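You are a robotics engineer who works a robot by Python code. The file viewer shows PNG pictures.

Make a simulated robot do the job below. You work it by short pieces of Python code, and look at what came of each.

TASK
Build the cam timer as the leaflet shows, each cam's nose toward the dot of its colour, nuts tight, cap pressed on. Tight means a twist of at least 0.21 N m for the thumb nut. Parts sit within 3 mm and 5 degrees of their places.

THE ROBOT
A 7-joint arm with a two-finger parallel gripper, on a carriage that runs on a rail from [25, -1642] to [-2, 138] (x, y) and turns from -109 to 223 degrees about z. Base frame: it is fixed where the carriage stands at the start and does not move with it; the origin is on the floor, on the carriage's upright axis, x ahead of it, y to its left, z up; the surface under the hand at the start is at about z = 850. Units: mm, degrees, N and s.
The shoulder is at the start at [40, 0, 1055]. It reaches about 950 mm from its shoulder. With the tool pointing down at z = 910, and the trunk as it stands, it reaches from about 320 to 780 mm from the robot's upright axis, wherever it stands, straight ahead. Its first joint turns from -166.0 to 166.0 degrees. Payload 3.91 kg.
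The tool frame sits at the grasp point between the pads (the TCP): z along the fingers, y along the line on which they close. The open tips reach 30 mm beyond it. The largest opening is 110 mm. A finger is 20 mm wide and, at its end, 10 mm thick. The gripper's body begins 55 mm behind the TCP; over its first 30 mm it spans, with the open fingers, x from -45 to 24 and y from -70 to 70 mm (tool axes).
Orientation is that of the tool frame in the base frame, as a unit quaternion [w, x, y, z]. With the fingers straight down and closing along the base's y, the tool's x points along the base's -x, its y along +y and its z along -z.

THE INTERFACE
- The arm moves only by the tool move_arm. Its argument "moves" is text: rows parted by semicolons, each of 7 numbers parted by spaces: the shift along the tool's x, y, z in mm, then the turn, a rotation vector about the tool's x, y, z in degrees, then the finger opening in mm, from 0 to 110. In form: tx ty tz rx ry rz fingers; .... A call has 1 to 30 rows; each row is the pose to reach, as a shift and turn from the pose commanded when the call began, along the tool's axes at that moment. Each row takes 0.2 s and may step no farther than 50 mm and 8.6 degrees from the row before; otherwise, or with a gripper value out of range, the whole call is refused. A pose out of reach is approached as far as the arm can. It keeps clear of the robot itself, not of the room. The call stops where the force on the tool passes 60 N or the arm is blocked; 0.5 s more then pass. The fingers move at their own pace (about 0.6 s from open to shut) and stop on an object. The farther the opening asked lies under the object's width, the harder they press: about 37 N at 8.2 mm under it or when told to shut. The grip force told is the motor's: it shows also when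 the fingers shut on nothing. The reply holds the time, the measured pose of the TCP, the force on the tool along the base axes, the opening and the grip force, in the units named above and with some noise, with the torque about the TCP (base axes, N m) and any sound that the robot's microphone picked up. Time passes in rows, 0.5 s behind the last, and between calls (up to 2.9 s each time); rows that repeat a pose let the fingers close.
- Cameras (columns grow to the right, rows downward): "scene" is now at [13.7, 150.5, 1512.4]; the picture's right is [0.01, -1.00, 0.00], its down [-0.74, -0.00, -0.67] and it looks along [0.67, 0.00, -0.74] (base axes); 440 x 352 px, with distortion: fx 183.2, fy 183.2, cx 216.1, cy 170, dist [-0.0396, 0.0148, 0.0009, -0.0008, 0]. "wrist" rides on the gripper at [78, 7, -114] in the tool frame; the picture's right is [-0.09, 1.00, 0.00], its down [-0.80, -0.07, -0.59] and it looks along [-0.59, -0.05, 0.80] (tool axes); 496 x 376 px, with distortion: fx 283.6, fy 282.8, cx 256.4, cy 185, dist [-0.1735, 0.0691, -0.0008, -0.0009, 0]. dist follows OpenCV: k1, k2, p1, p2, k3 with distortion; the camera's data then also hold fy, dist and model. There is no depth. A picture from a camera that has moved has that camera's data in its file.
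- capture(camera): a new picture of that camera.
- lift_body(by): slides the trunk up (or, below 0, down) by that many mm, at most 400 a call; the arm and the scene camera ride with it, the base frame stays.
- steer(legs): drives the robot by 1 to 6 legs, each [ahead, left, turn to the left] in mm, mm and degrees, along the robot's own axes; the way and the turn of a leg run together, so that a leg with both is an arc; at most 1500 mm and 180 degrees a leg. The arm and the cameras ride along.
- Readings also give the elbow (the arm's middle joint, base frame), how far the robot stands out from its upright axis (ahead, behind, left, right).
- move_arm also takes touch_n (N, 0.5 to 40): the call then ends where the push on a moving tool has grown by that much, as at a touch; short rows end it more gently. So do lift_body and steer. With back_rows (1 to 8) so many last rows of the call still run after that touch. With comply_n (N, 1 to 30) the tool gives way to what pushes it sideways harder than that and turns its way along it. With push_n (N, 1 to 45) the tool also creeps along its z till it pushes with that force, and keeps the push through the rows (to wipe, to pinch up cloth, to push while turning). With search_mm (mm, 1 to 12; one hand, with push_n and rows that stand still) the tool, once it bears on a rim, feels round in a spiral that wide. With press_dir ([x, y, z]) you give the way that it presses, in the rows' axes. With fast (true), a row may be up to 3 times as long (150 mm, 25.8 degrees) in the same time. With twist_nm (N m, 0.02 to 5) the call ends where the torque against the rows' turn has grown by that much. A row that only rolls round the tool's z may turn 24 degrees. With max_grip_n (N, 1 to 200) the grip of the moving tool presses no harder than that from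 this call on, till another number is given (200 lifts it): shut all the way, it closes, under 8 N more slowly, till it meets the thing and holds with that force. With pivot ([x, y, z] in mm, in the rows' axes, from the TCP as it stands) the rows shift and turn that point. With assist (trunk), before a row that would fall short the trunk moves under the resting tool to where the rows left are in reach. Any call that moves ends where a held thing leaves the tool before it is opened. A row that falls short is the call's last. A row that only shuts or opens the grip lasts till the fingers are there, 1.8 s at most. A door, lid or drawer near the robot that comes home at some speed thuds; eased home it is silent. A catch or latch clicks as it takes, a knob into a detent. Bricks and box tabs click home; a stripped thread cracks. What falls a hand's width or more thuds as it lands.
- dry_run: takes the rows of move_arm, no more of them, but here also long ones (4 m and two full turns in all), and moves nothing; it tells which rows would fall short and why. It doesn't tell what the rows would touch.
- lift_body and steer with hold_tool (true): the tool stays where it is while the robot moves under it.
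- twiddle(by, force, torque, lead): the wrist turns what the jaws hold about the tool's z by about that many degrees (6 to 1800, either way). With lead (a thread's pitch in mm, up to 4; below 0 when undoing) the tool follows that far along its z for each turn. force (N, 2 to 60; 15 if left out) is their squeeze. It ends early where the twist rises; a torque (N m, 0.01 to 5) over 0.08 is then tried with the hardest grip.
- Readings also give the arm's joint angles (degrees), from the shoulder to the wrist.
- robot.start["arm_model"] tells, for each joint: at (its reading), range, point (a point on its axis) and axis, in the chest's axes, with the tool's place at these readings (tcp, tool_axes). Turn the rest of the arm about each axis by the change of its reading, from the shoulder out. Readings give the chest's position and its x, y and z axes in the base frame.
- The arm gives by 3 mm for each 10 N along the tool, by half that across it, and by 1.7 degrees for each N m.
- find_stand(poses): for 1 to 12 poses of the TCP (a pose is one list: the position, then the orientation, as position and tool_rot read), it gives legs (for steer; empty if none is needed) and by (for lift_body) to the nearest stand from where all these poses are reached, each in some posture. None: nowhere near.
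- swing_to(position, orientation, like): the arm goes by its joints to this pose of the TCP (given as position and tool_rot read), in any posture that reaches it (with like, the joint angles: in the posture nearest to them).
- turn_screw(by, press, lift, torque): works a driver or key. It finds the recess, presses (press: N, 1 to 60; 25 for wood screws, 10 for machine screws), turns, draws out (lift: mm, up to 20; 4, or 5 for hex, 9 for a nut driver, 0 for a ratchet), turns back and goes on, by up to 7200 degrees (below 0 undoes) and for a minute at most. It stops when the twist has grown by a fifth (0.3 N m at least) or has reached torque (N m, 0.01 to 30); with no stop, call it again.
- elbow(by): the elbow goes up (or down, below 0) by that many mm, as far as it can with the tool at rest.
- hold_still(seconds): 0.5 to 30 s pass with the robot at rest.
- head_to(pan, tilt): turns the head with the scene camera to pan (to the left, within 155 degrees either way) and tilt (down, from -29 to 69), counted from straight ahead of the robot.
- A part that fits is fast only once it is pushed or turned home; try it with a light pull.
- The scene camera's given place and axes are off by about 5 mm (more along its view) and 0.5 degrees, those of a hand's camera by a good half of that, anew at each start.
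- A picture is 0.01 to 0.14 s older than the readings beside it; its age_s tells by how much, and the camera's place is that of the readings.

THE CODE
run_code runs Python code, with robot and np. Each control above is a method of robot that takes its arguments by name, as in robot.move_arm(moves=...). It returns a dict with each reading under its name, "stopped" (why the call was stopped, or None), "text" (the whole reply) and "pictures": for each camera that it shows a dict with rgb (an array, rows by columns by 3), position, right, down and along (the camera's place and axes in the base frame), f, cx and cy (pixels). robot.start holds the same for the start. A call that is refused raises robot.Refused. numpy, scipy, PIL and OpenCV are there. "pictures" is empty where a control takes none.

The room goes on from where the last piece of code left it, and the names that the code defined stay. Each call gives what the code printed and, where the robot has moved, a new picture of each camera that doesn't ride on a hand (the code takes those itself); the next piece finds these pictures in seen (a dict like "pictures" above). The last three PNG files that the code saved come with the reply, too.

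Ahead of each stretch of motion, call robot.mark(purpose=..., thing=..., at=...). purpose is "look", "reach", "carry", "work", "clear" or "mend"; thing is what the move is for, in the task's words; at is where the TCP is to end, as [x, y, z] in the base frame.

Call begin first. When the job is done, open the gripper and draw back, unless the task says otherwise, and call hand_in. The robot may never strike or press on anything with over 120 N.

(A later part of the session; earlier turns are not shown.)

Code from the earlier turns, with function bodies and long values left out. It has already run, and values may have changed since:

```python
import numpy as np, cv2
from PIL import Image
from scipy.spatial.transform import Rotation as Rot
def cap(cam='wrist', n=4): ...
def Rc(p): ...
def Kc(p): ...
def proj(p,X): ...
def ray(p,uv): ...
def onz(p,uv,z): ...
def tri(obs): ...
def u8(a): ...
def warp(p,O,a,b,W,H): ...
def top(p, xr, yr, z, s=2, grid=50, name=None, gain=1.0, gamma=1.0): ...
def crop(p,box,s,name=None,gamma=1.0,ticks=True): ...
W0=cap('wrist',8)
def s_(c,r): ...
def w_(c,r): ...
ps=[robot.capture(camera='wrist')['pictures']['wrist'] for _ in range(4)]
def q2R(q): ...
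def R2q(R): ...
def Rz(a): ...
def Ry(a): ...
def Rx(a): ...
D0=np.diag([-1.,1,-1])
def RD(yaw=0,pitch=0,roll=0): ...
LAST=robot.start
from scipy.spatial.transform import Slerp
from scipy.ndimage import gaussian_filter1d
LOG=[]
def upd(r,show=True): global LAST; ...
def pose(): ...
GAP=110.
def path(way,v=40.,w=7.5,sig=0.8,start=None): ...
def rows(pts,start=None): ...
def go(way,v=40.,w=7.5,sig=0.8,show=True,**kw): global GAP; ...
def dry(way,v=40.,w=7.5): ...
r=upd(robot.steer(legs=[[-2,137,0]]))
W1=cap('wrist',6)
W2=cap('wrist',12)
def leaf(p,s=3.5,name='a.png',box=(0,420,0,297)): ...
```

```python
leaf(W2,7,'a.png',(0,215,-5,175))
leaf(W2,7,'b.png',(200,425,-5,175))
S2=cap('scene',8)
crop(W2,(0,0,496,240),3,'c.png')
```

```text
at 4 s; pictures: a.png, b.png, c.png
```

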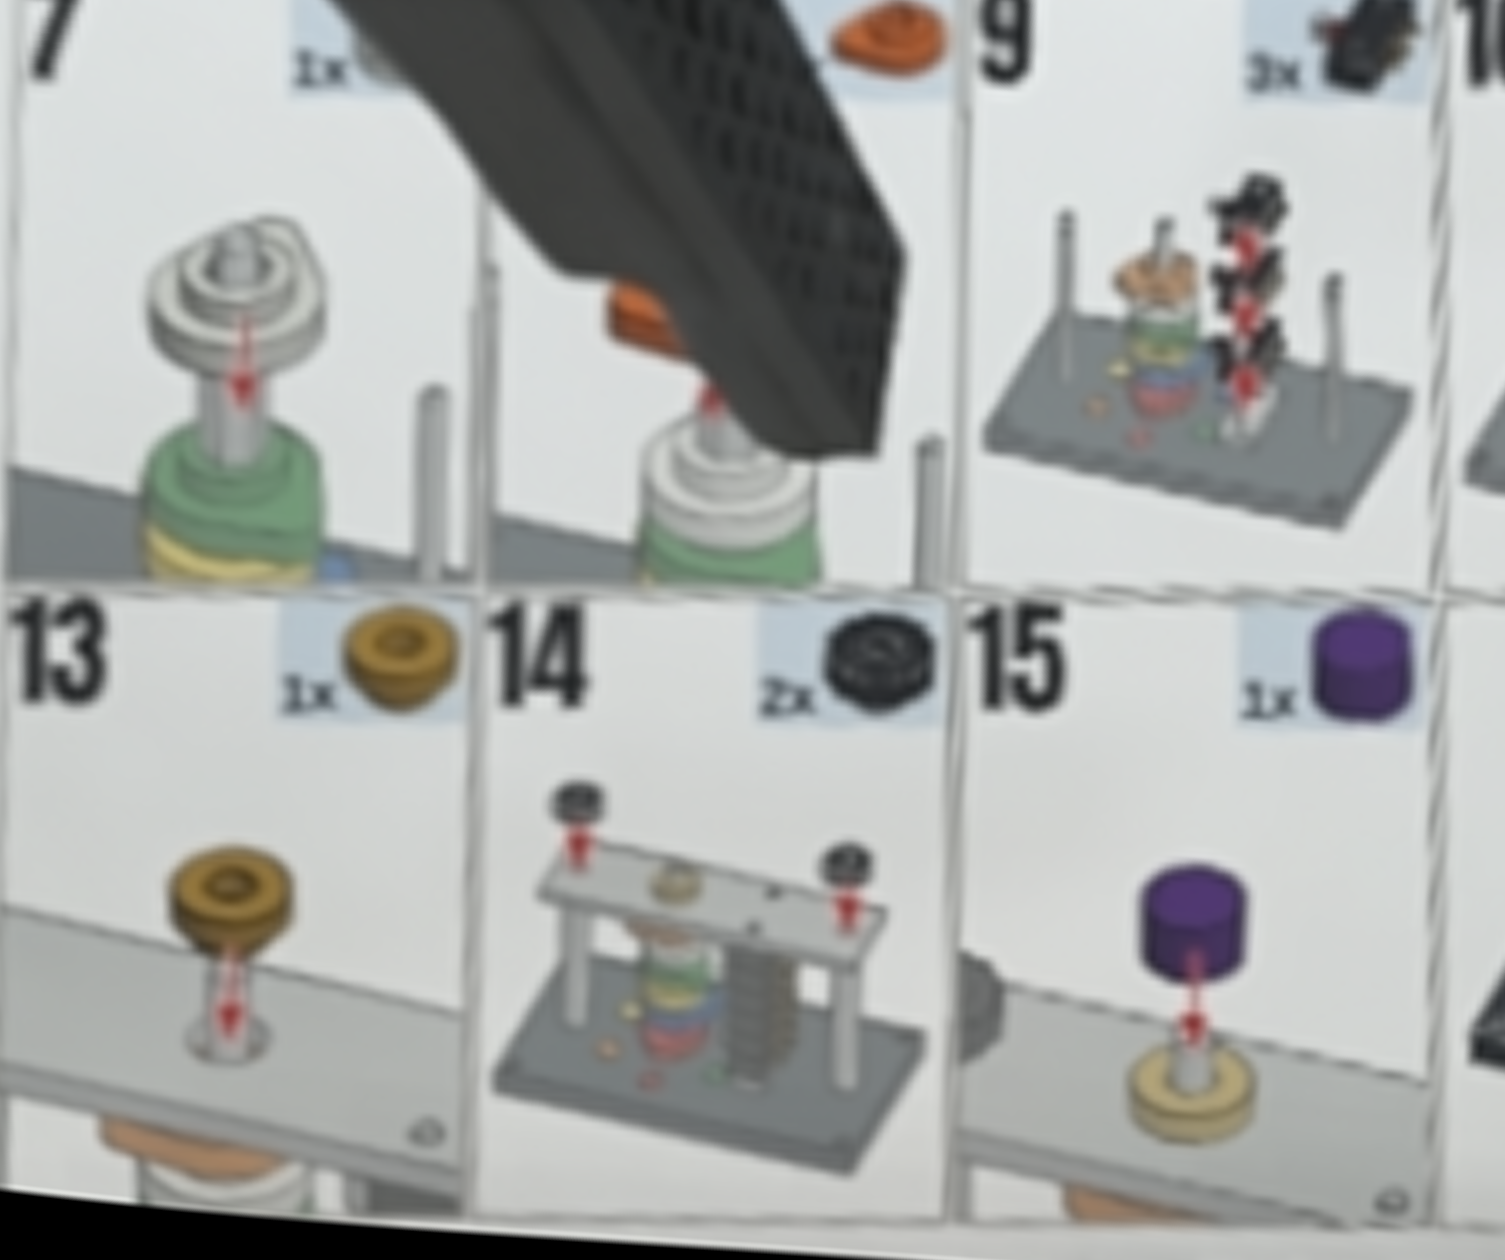

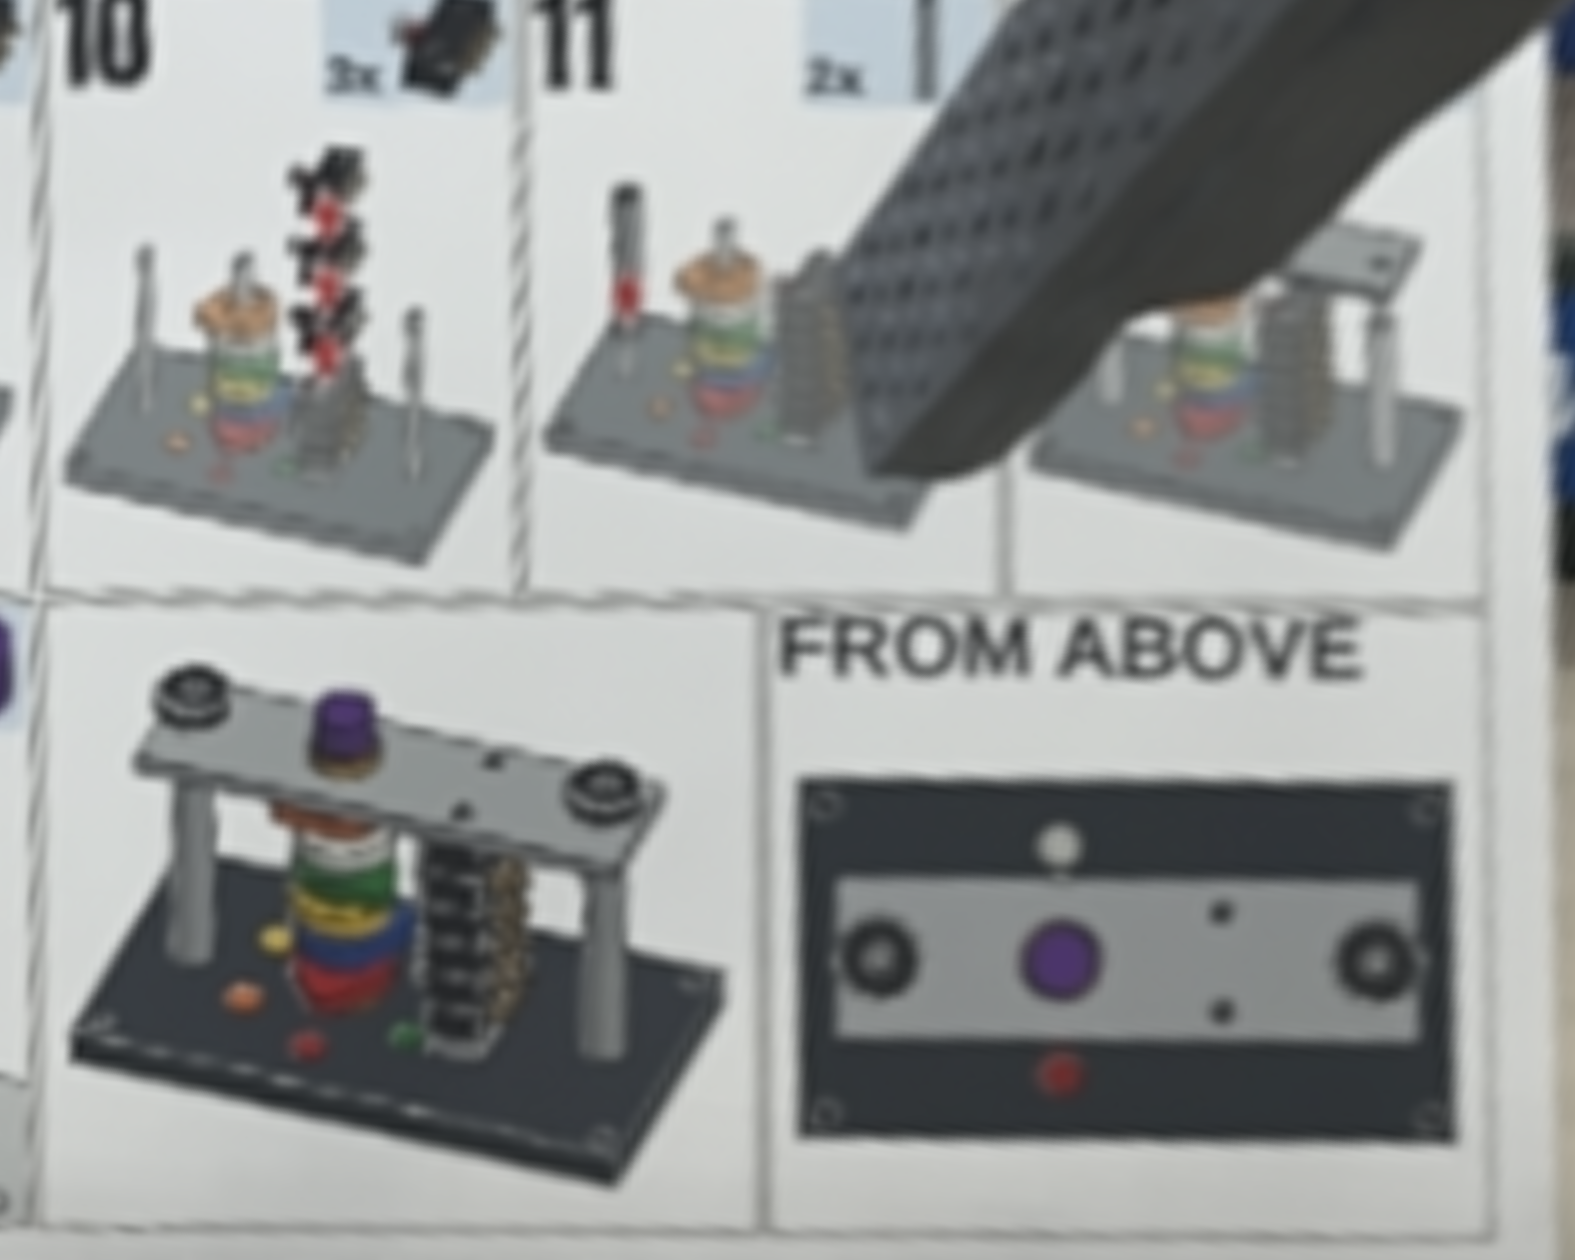

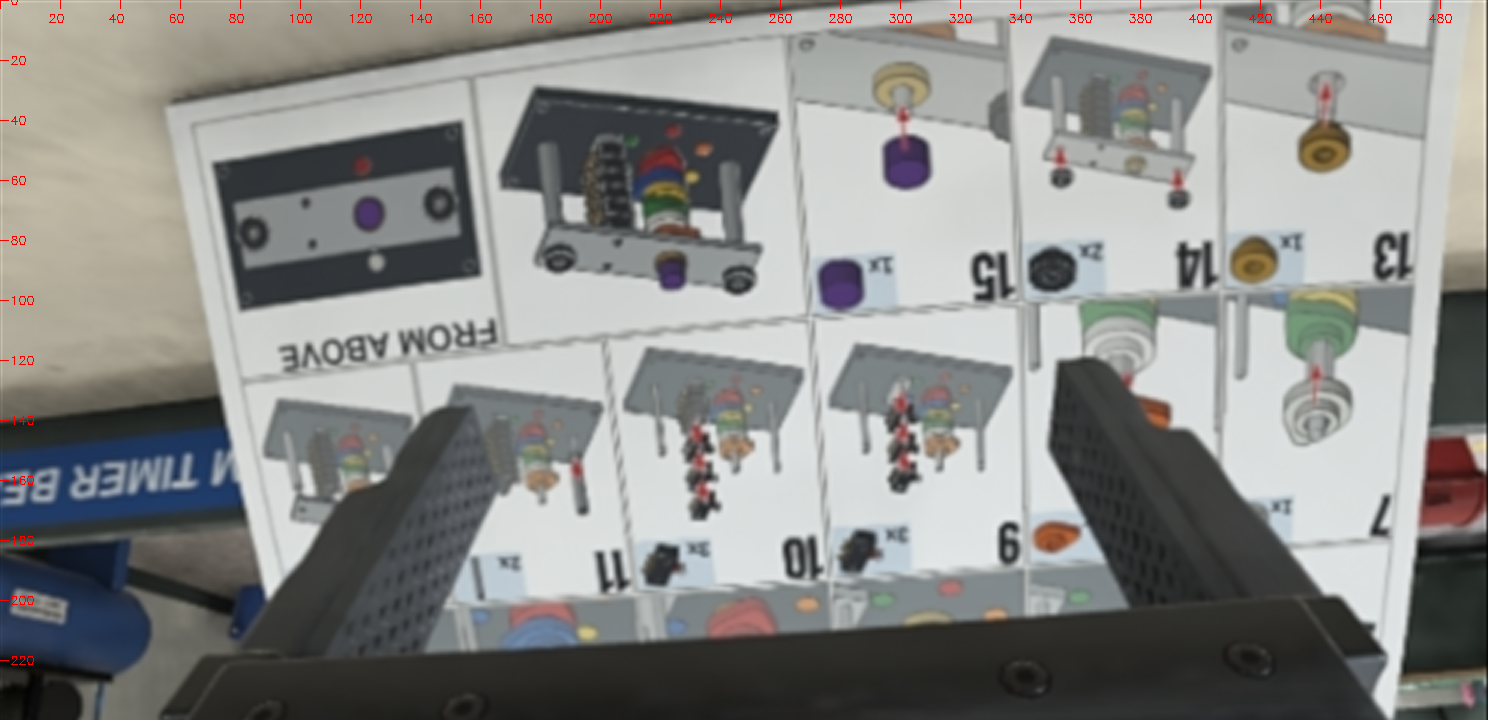

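```python
VIEWS={}
def snap(name,n=8):
    p=cap('wrist',n); p['tcp'],p['R']=pose(); p['gap']=LAST['finger_gap']; p['J']=LAST['joint angles']; VIEWS[name]=p
    return p
for n,p,r in (('W0',W0,robot.start),('W1',W1,LOG[0]),('W2',W2,LOG[1])):
    p['tcp']=np.array(r['position']); p['R']=q2R(r['tool_rot']); p['gap']=r['finger_gap']; p['J']=r['joint angles']; VIEWS[n]=p
robot.mark(purpose='reach',thing='brass spacer',at=[447,221,882])
go([([700,150,1075],RD(0,20),110),([585,150,1075],RD(0,0),110)])
W3=snap('W3')
for n,p in VIEWS.items(): print(n,p['R'].T@(p['position']-p['tcp']), np.round(Rc(p)@p['R'],4).ravel().tolist())
crop(W3,(0,0,496,240),3,'a.png')
crop(W3,(160,0,380,215),6,'b.png')
```

```text
t 6.4 pos [584.2, 149.9, 1074.2] F [-0.3, 0.0, -0.3] T [0.01, 0.01, 0.0] gap 110.5 gf 0.1 J [-8.5, 25.9, -10.2, 86.7, 4.9, 67.8, -2.5] stop None {}
W0 [  78.49    7.26 -113.6 ] [-0.0899, 0.996, 0.0007, -0.8005, -0.0718, -0.5951, -0.5926, -0.054, 0.8037]
W1 [  77.59    6.46 -113.3 ] [-0.0907, 0.9959, 0.0002, -0.8002, -0.0728, -0.5952, -0.5928, -0.0541, 0.8035]
W2 [  79.31    7.51 -113.37] [-0.0882, 0.9961, 0.0003, -0.8023, -0.0709, -0.5928, -0.5904, -0.0525, 0.8054]
W3 [  78.81    5.57 -113.89] [-0.0885, 0.9961, 0.0015, -0.8006, -0.0703, -0.5951, -0.5927, -0.0538, 0.8036]
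at 6 s; pictures: scene, a.png, b.png
```

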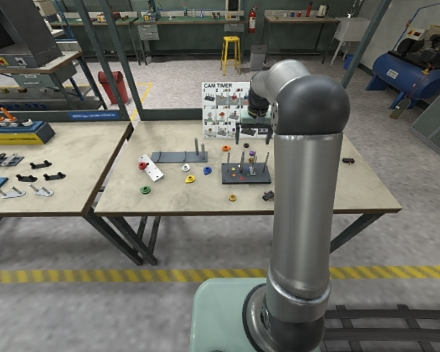

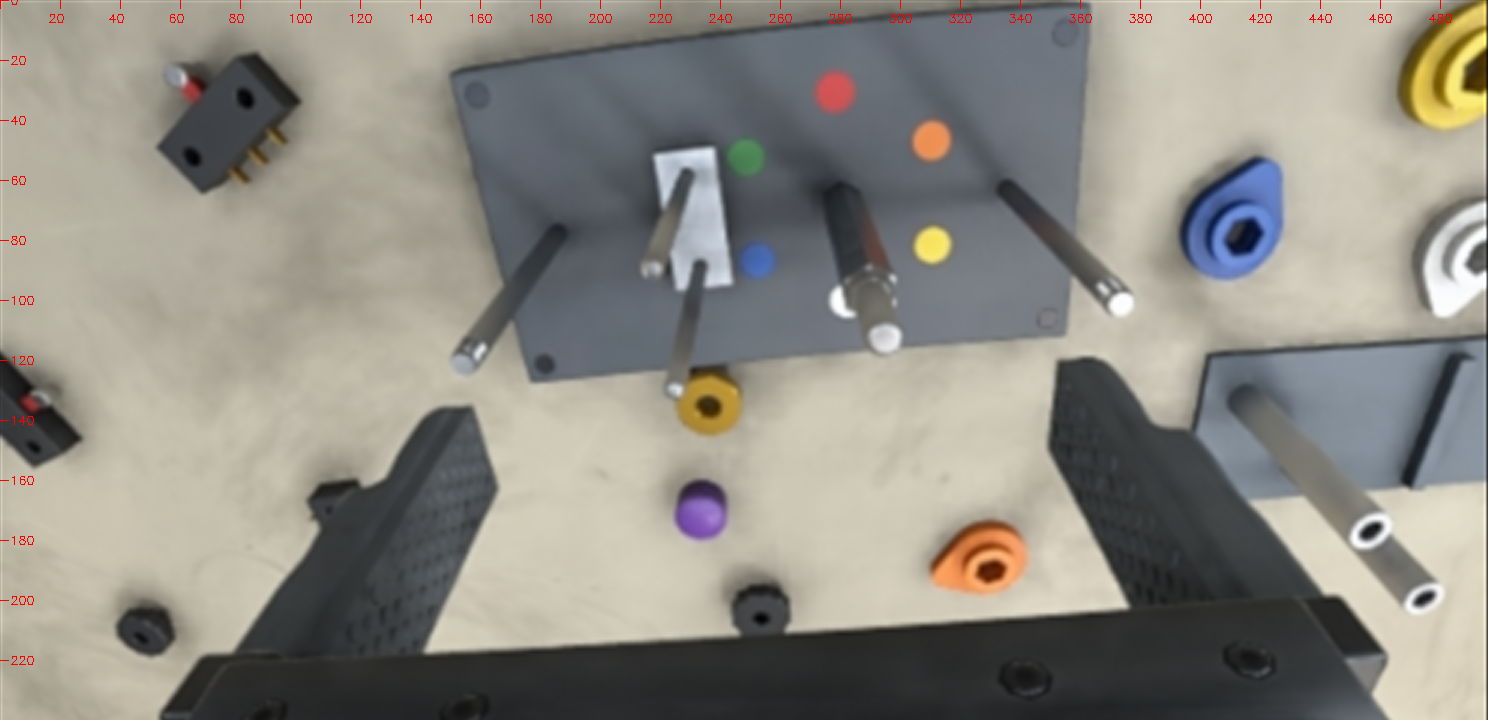

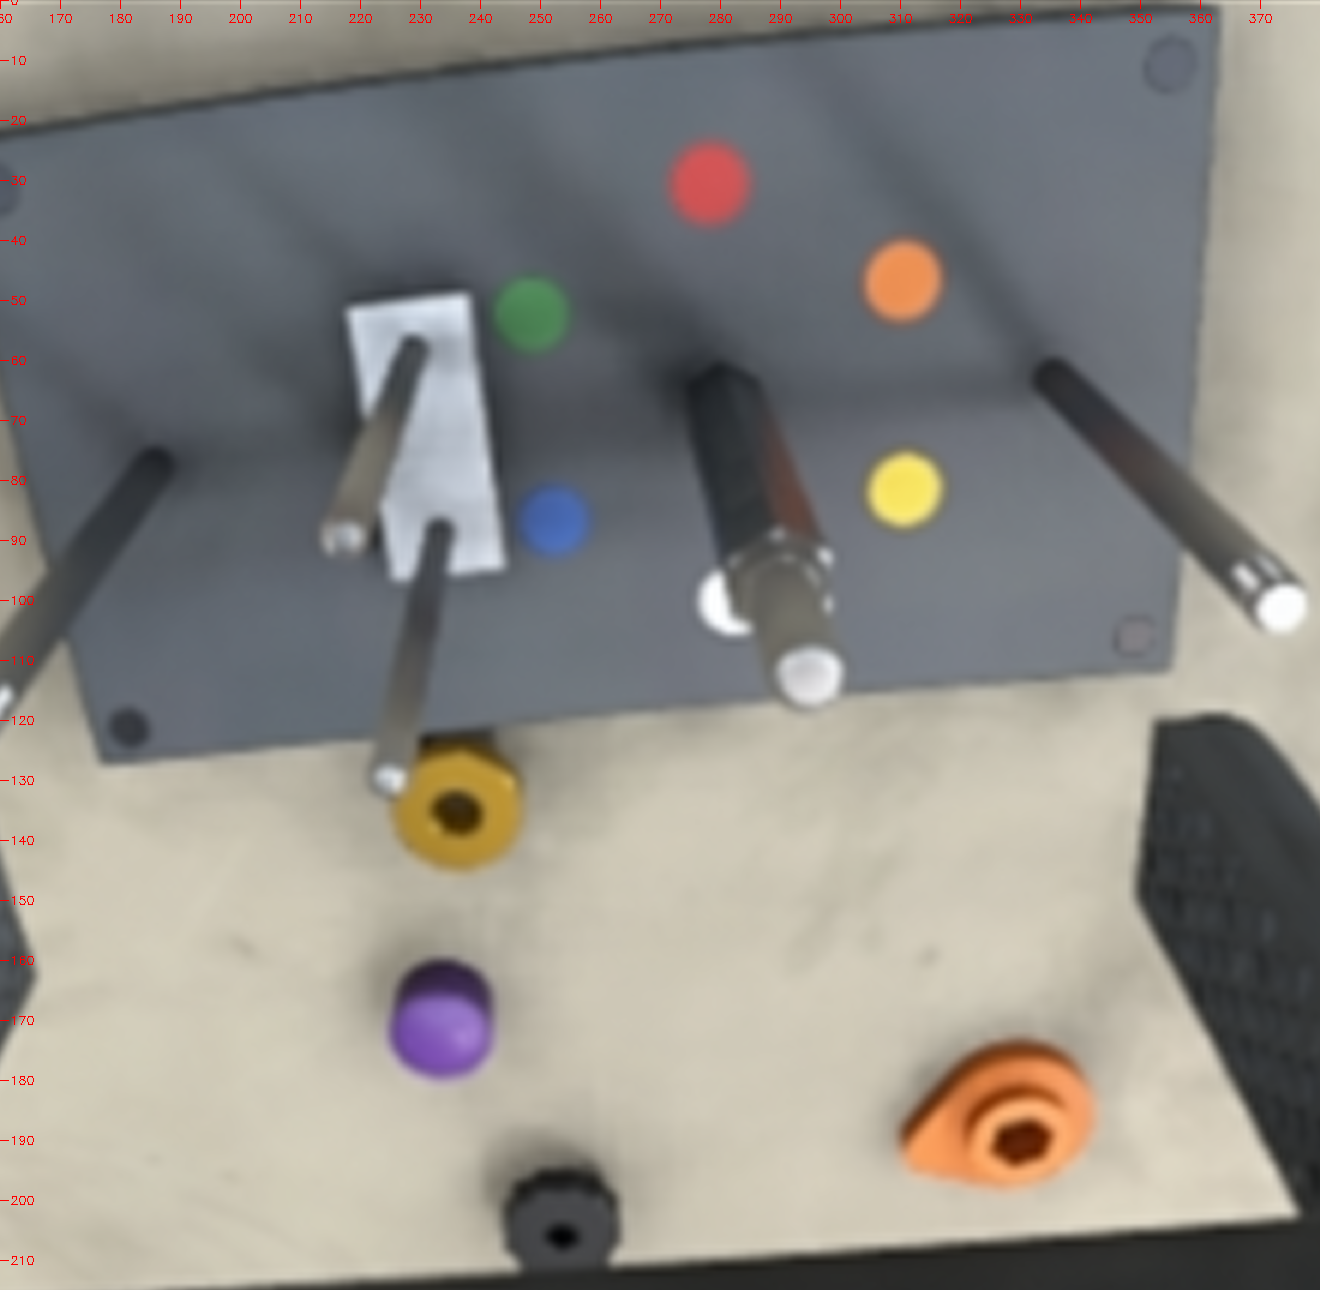

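```python
for n,p in VIEWS.items(): print(n,p['position'],p['right'].round(4).tolist(),p['down'].round(4).tolist(),p['along'].round(4).tolist())
def blob(p,uv,r=9,show=False):
    """centre of a patch that has the colour at uv"""
    im=p['rgb']; u,v=uv; u0,v0=max(0,int(u-r-1)),max(0,int(v-r-1)); sub=im[v0:int(v+r+2),u0:int(u+r+2)]
    j,i=np.meshgrid(np.arange(sub.shape[1])+u0,np.arange(sub.shape[0])+v0); d=np.hypot(j-u,i-v)
    fg=np.median(sub[d<1.6],0); bg=np.median(sub[(d>r-1.5)&(d<r)],0)
    a=((sub-bg)@(fg-bg))/((fg-bg)@(fg-bg)); a=np.clip((a-0.3)/0.4,0,1)*(d<r)
    n,l=cv2.connectedComponents((a>0).astype(np.uint8)); a=a*(l==l[int(round(v))-v0,int(round(u))-u0])
    return np.array([(a*j).sum(),(a*i).sum()])/a.sum()
OBS={}  # feature -> view -> uv
def ob(f,vn,uv,r=None):
    if r: uv=blob(VIEWS[vn],uv,r); uv=blob(VIEWS[vn],uv,r)
    OBS.setdefault(f,{})[vn]=np.array(uv,float)
for f,uv in dict(red=(278,30.5),orange=(310.5,46.5),yellow=(311,81.5),green=(248.5,52),blue=(252.5,86.5)).items(): ob('d_'+f,'W3',uv,9)
for f,uv in dict(red=(348.7,89.5),orange=(368.5,100),green=(327,103),white=(345.3,134)).items(): ob('d_'+f,'W1',uv,7)
for f,uv in dict(red=(432,85.3),orange=(448.7,96),white=(422,129.3)).items(): ob('d_'+f,'W0',uv,7)
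for f in OBS:
    if len(OBS[f])>1: print(f,tri([(VIEWS[v],uv) for v,uv in OBS[f].items()]))
crop(W1,(255,60,435,190),8,'a.png'); crop(W0,(340,55,496,175),9,'b.png'); crop(W3,(140,60,260,145),10,'c.png')
```

```text
W0 [ 402.6  -91.5 1289.3] [0.0879, 0.9961, -0.0007] [0.8006, -0.0702, 0.5951] [0.5927, -0.0528, -0.8037]
W1 [ 401.6   44.2 1289.1] [0.0887, 0.996, -0.0001] [0.8004, -0.0712, 0.5952] [0.5929, -0.053, -0.8035]
W2 [ 668.7  157.7 1075.9] [0.072, 0.996, 0.053] [0.2642, -0.0704, 0.9619] [0.9618, -0.0553, -0.2681]
W3 [ 505.4  155.4 1188.1] [0.0905, 0.9959, 0.0005] [0.8004, -0.0731, 0.595] [0.5926, -0.0534, -0.8038]
d_red (array([545.25, 174.76, 863.17]), [array([-0.32,  0.19]), array([ 0.33, -0.23]), array([-0.12,  0.11])])
d_orange (array([564.47, 208.71, 862.96]), [array([-0.37,  0.17]), array([ 0.39, -0.25]), array([-0.15,  0.14])])
d_green (array([565.23, 141.57, 862.63]), [array([-0.24,  0.41]), array([ 0.19, -0.27])])
d_white (array([622.17, 174.48, 864.66]), [array([-0., -0.]), array([0., 0.])])
at 6 s; pictures: a.png, b.png, c.png
```

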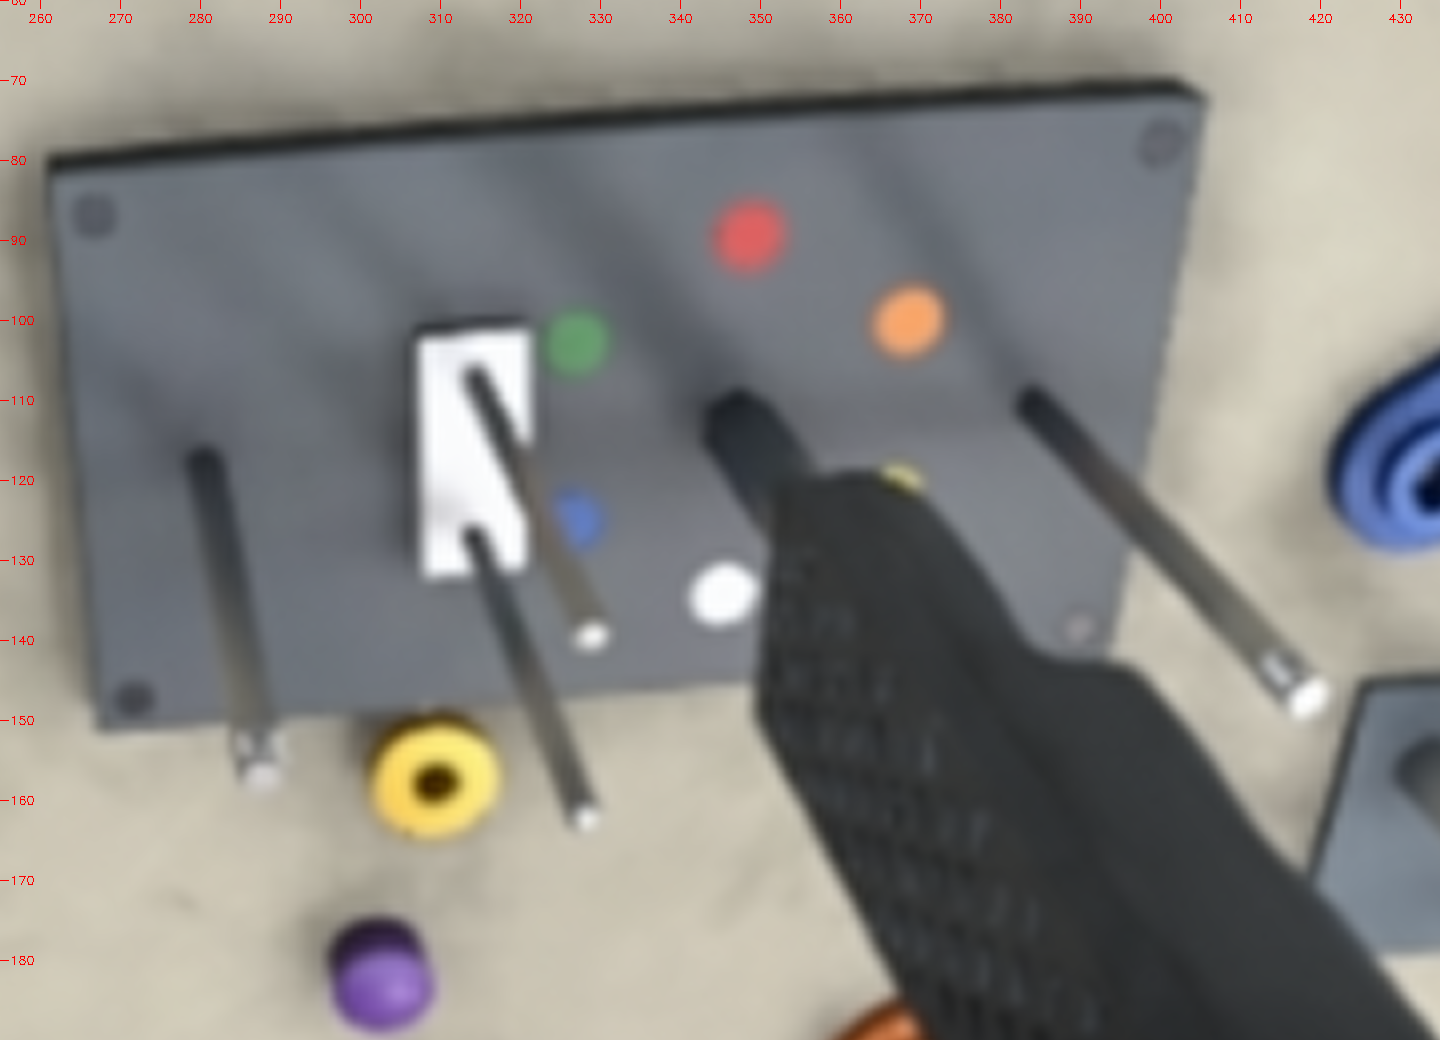

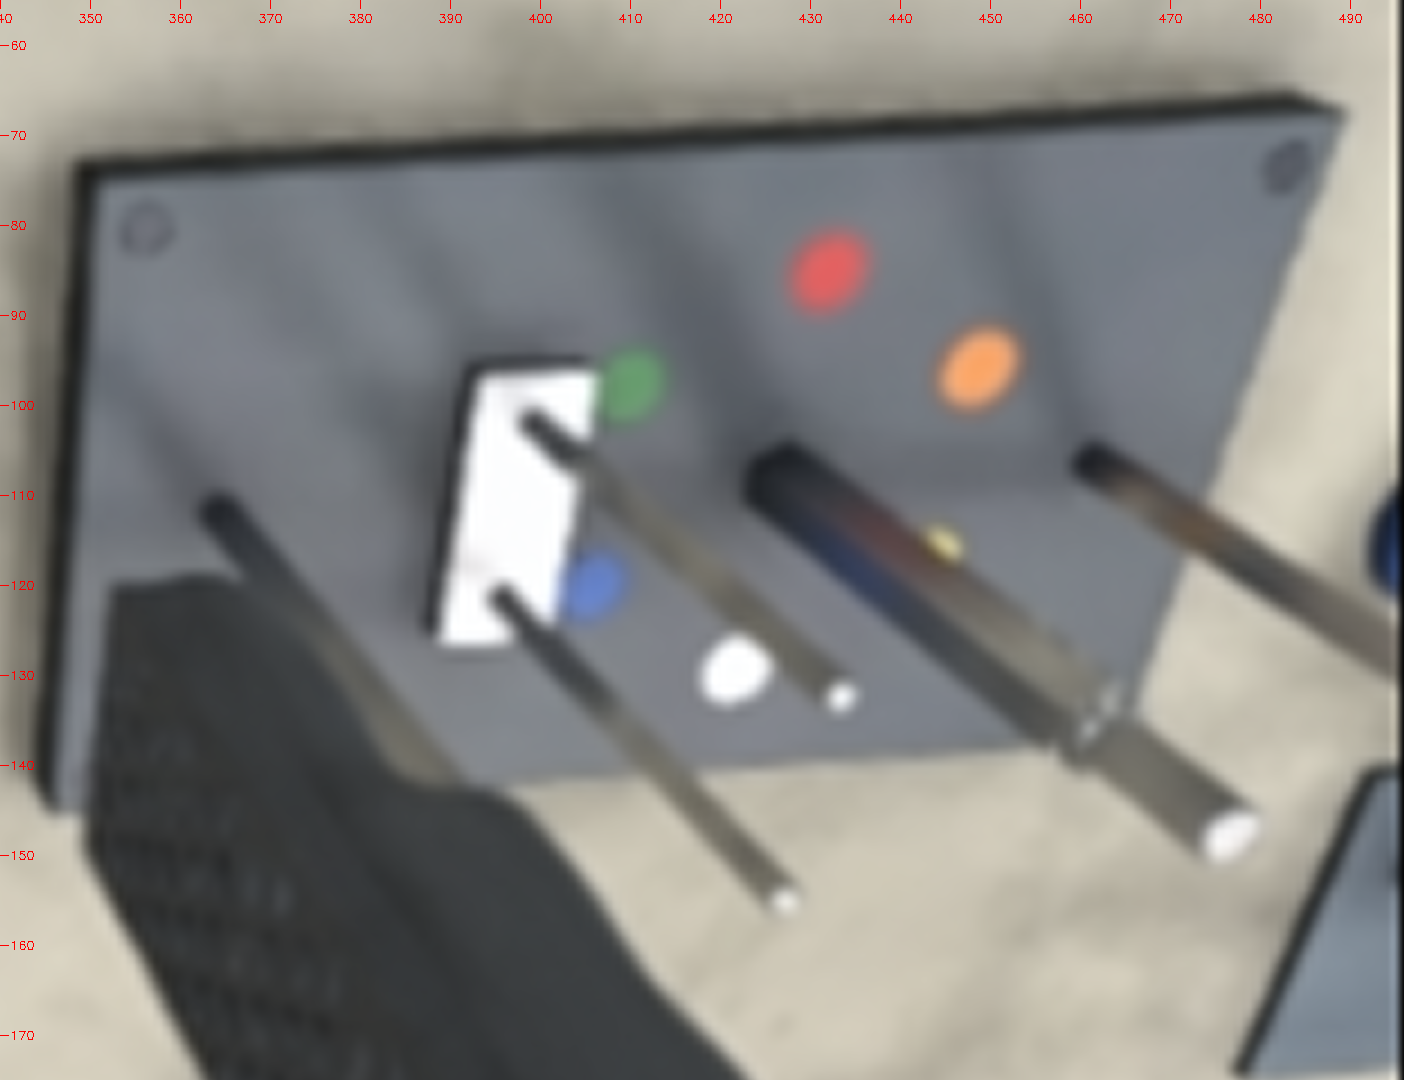

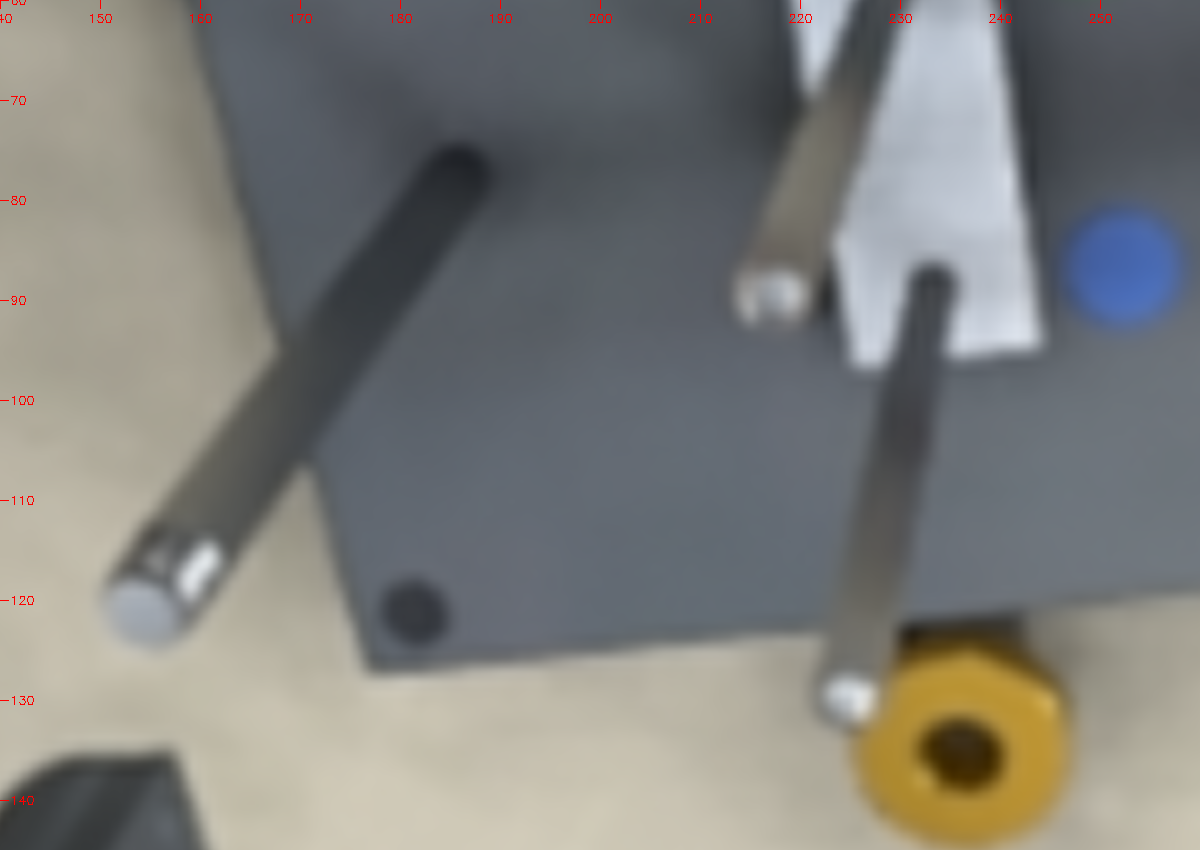

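```python
for f,uv in dict(studR=(287.6,156.6),studL=(418.25,147.0),pinN=(328.9,139.5),pinF=(328.1,162.1),s_NR=(266.75,87),s_NL=(400,77.75),s_FR=(271.75,147.4),s_FL=(389.9,138.6),tn=(309.5,157.75)).items(): ob(f,'W1',uv)
for f,uv in dict(shaft=(476.7,147.8),pinN=(433.4,132.3),pinF=(427.2,155.1),s_NR=(356.3,80.4),s_NL=(482.9,73.6)).items(): ob(f,'W0',uv)
for f,uv in dict(shaft=(295.0,112.7),studL=(373.5,101.2),studR=(154.4,121.2),pinN=(217.4,89.5),pinF=(224.8,129.7),s_NL=(355,10.7),s_FR=(181.4,121.3),s_FL=(349,106),s_NR=(159,31.5),tn=(236.2,135.2)).items(): ob(f,'W3',uv)
for f in OBS:
    if len(OBS[f])>1: print(f,tri([(VIEWS[v],uv) for v,uv in OBS[f].items()]))
for f in OBS:
    if f[:2]=='d_' and 'W3' in OBS[f]: print(f,onz(W3,OBS[f]['W3'],863))
a=top(W1,(420,470),(195,245),858,s=12,grid=10); b=top(W0,(420,470),(195,245),858,s=12,grid=10)
Image.fromarray(np.hstack([a,b])).save('a.png')
```

```text
d_red (array([545.25, 174.76, 863.17]), [array([-0.32,  0.19]), array([ 0.33, -0.23]), array([-0.12,  0.11])])
d_orange (array([564.47, 208.71, 862.96]), [array([-0.37,  0.17]), array([ 0.39, -0.25]), array([-0.15,  0.14])])
d_green (array([565.23, 141.57, 862.63]), [array([-0.24,  0.41]), array([ 0.19, -0.27])])
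d_white (array([622.17, 174.48, 864.66]), [array([-0., -0.]), array([0., 0.])])
studR (array([586.76,  67.01, 982.72]), [array([ 0.01, -0.03]), array([-0.01,  0.04])])
studL (array([586.11, 238.92, 981.04]), [array([ 0.21, -0.18]), array([-0.33,  0.32])])
pinN (array([568.47, 120.04, 978.55]), [array([ 0.69, -0.31]), array([-0.39,  0.25]), array([-0.59,  0.1 ])])
pinF (array([602.23, 120.69, 978.22]), [array([ 0.48, -0.02]), array([-0.26, -0.05]), array([-0.39,  0.11])])
s_NR (array([532.51,  48.79, 863.92]), [array([ 0.39, -0.29]), array([-0.16,  0.07]), array([-0.33,  0.32])])
s_NL (array([530.5 , 255.4 , 863.01]), [array([ 0.51, -0.13]), array([-0.19,  0.06]), array([-0.52,  0.17])])
s_FR (array([638.89,  49.44, 861.91]), [array([ 0.04, -0.12]), array([-0.04,  0.16])])
s_FL (array([637.6 , 257.1 , 860.56]), [array([ 0.2 , -0.22]), array([-0.26,  0.33])])
tn (array([665.9 , 114.96, 860.48]), [array([ 0.06, -0.19]), array([-0.08,  0.27])])
shaft (array([585.1 , 176.16, 995.58]), [array([-0.05,  0.14]), array([ 0.04, -0.26])])
d_red [545.11 175.11 863.  ]
d_orange [564.31 209.1  863.  ]
d_yellow [603.24 209.44 863.  ]
d_green [564.75 141.89 863.  ]
d_blue [604.32 142.36 863.  ]
at 6 s; pictures: a.png
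```

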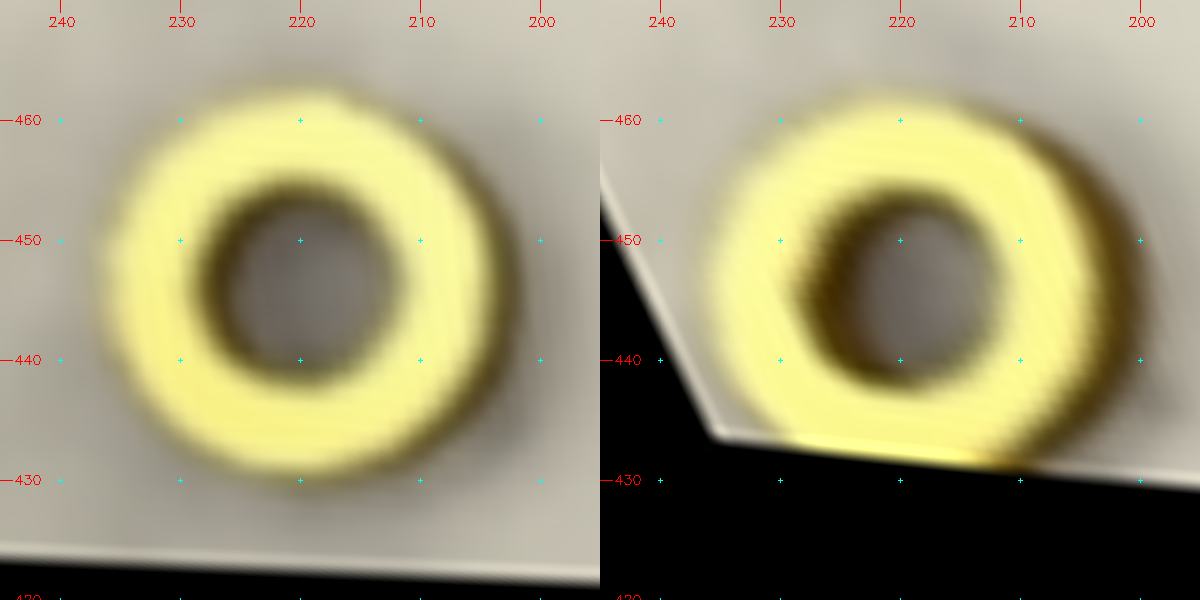

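```python
Ms=[Rc(p)@p['R'] for p in VIEWS.values()]; M0=Rot.from_matrix(np.array(Ms)).mean().as_matrix()
M0=Rc(W0)@np.array([[-1,-0.0001,0],[-0.0001,1,0],[0,0,-1.]]).T; U,_,V=np.linalg.svd(M0); M0=U@V
print(np.round(M0,4), np.round(Rot.from_matrix(np.array(Ms)).mean().as_matrix(),4))
T0=np.array([78.4,6.9,-113.6])
def pose_of(p):
    R=Rc(p).T@M0; return p['position']-R@T0,R
SAMP=[]
def pose():
    p=robot.capture(camera='wrist')['pictures']['wrist']; return pose_of(p)
def upd(r,show=True):
    global LAST
    LAST=r; LOG.append({k:v for k,v in r.items() if k!='pictures'})
    P,R=pose(); SAMP.append(np.r_[R.T@(np.array(r['position'])-P),np.degrees(Rot.from_matrix(R.T@q2R(r['tool_rot'])).as_rotvec())])
    if show: print('t',r.get('time'),'pos',P,'ypr',ypr(R),'F',r['force'],'T',r['wrist_torque'],'gap',r['finger_gap'],'gf',r['gripper_force'],'J',r['joint angles'],'stop',r['stopped'], {k:r[k] for k in r if k not in robot.start})
    return r
def ypr(R):
    e=Rot.from_matrix(R@D0).as_euler('ZYX',degrees=True); return np.array([e[0],-e[1],e[2]])
for n,p in VIEWS.items():
    p['rd']=(p['tcp'],p['R']); p['tcp'],p['R']=pose_of(p); print(n,p['tcp'],ypr(p['R']),p['rd'][0])
P,R=pose()
for X in [(10,55.2,30),(-10,55.2,30),(10,-55.2,30),(-10,-55.2,30),(10,65.2,30),(10,-65.2,30)]: print(X,proj(W3,P+R@np.array(X)))
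robot.mark(purpose='reach',thing='brass spacer',at=[446,220,881])
go([([510,195,1065],RD(0,0),85),([452,220,985],RD(0,0),60),([446,220,935],RD(0,0),50)])
W4=snap('W4'); crop(W4,(0,0,496,240),3,'a.png')
a=crop(W3,(110,120,190,200),9); b=crop(W3,(330,105,410,185),9); Image.fromarray(np.hstack([a,b])).save('b.png')
```

```text
[[-0.09  1.    0.  ]
 [-0.8  -0.07 -0.6 ]
 [-0.59 -0.05  0.8 ]] [[-0.09  1.    0.  ]
 [-0.8  -0.07 -0.59]
 [-0.59 -0.05  0.8 ]]
W0 [ 481.    -98.39 1175.7 ] [ 0.01 -0.    0.  ] [ 481.1  -98.6 1175.7]
W1 [ 480.02   37.3  1175.52] [-0.04  0.02  0.03] [ 479.2   37.9 1175.8]
W2 [ 800.41  150.47 1034.68] [-0.11 38.01 -0.04] [ 801.1  149.8 1035.8]
W3 [ 583.78  148.44 1074.49] [-0.15  0.    0.07] [ 584.2  149.9 1074.2]
(10, 55.2, 30) [353.76 123.91]
(-10, 55.2, 30) [350.4 154.7]
(10, -55.2, 30) [159.42 139.31]
(-10, -55.2, 30) [168.36 168.21]
(10, 65.2, 30) [371.1  122.93]
(10, -65.2, 30) [143.24 140.97]
t 8.5 pos [445.05 221.28 934.47] ypr [ 0.24 -0.24  0.03] F [0.2, 0.6, 0.1] T [-0.04, -0.04, 0.01] gap 50.5 gf 0.1 J [-17.3, 19.9, -6.6, 122.1, 3.6, 38.2, 8.0] stop None {"joints allow a turn about the tool's z of": [220.0, -240.0]}
at 9 s; pictures: scene, a.png, b.png
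```

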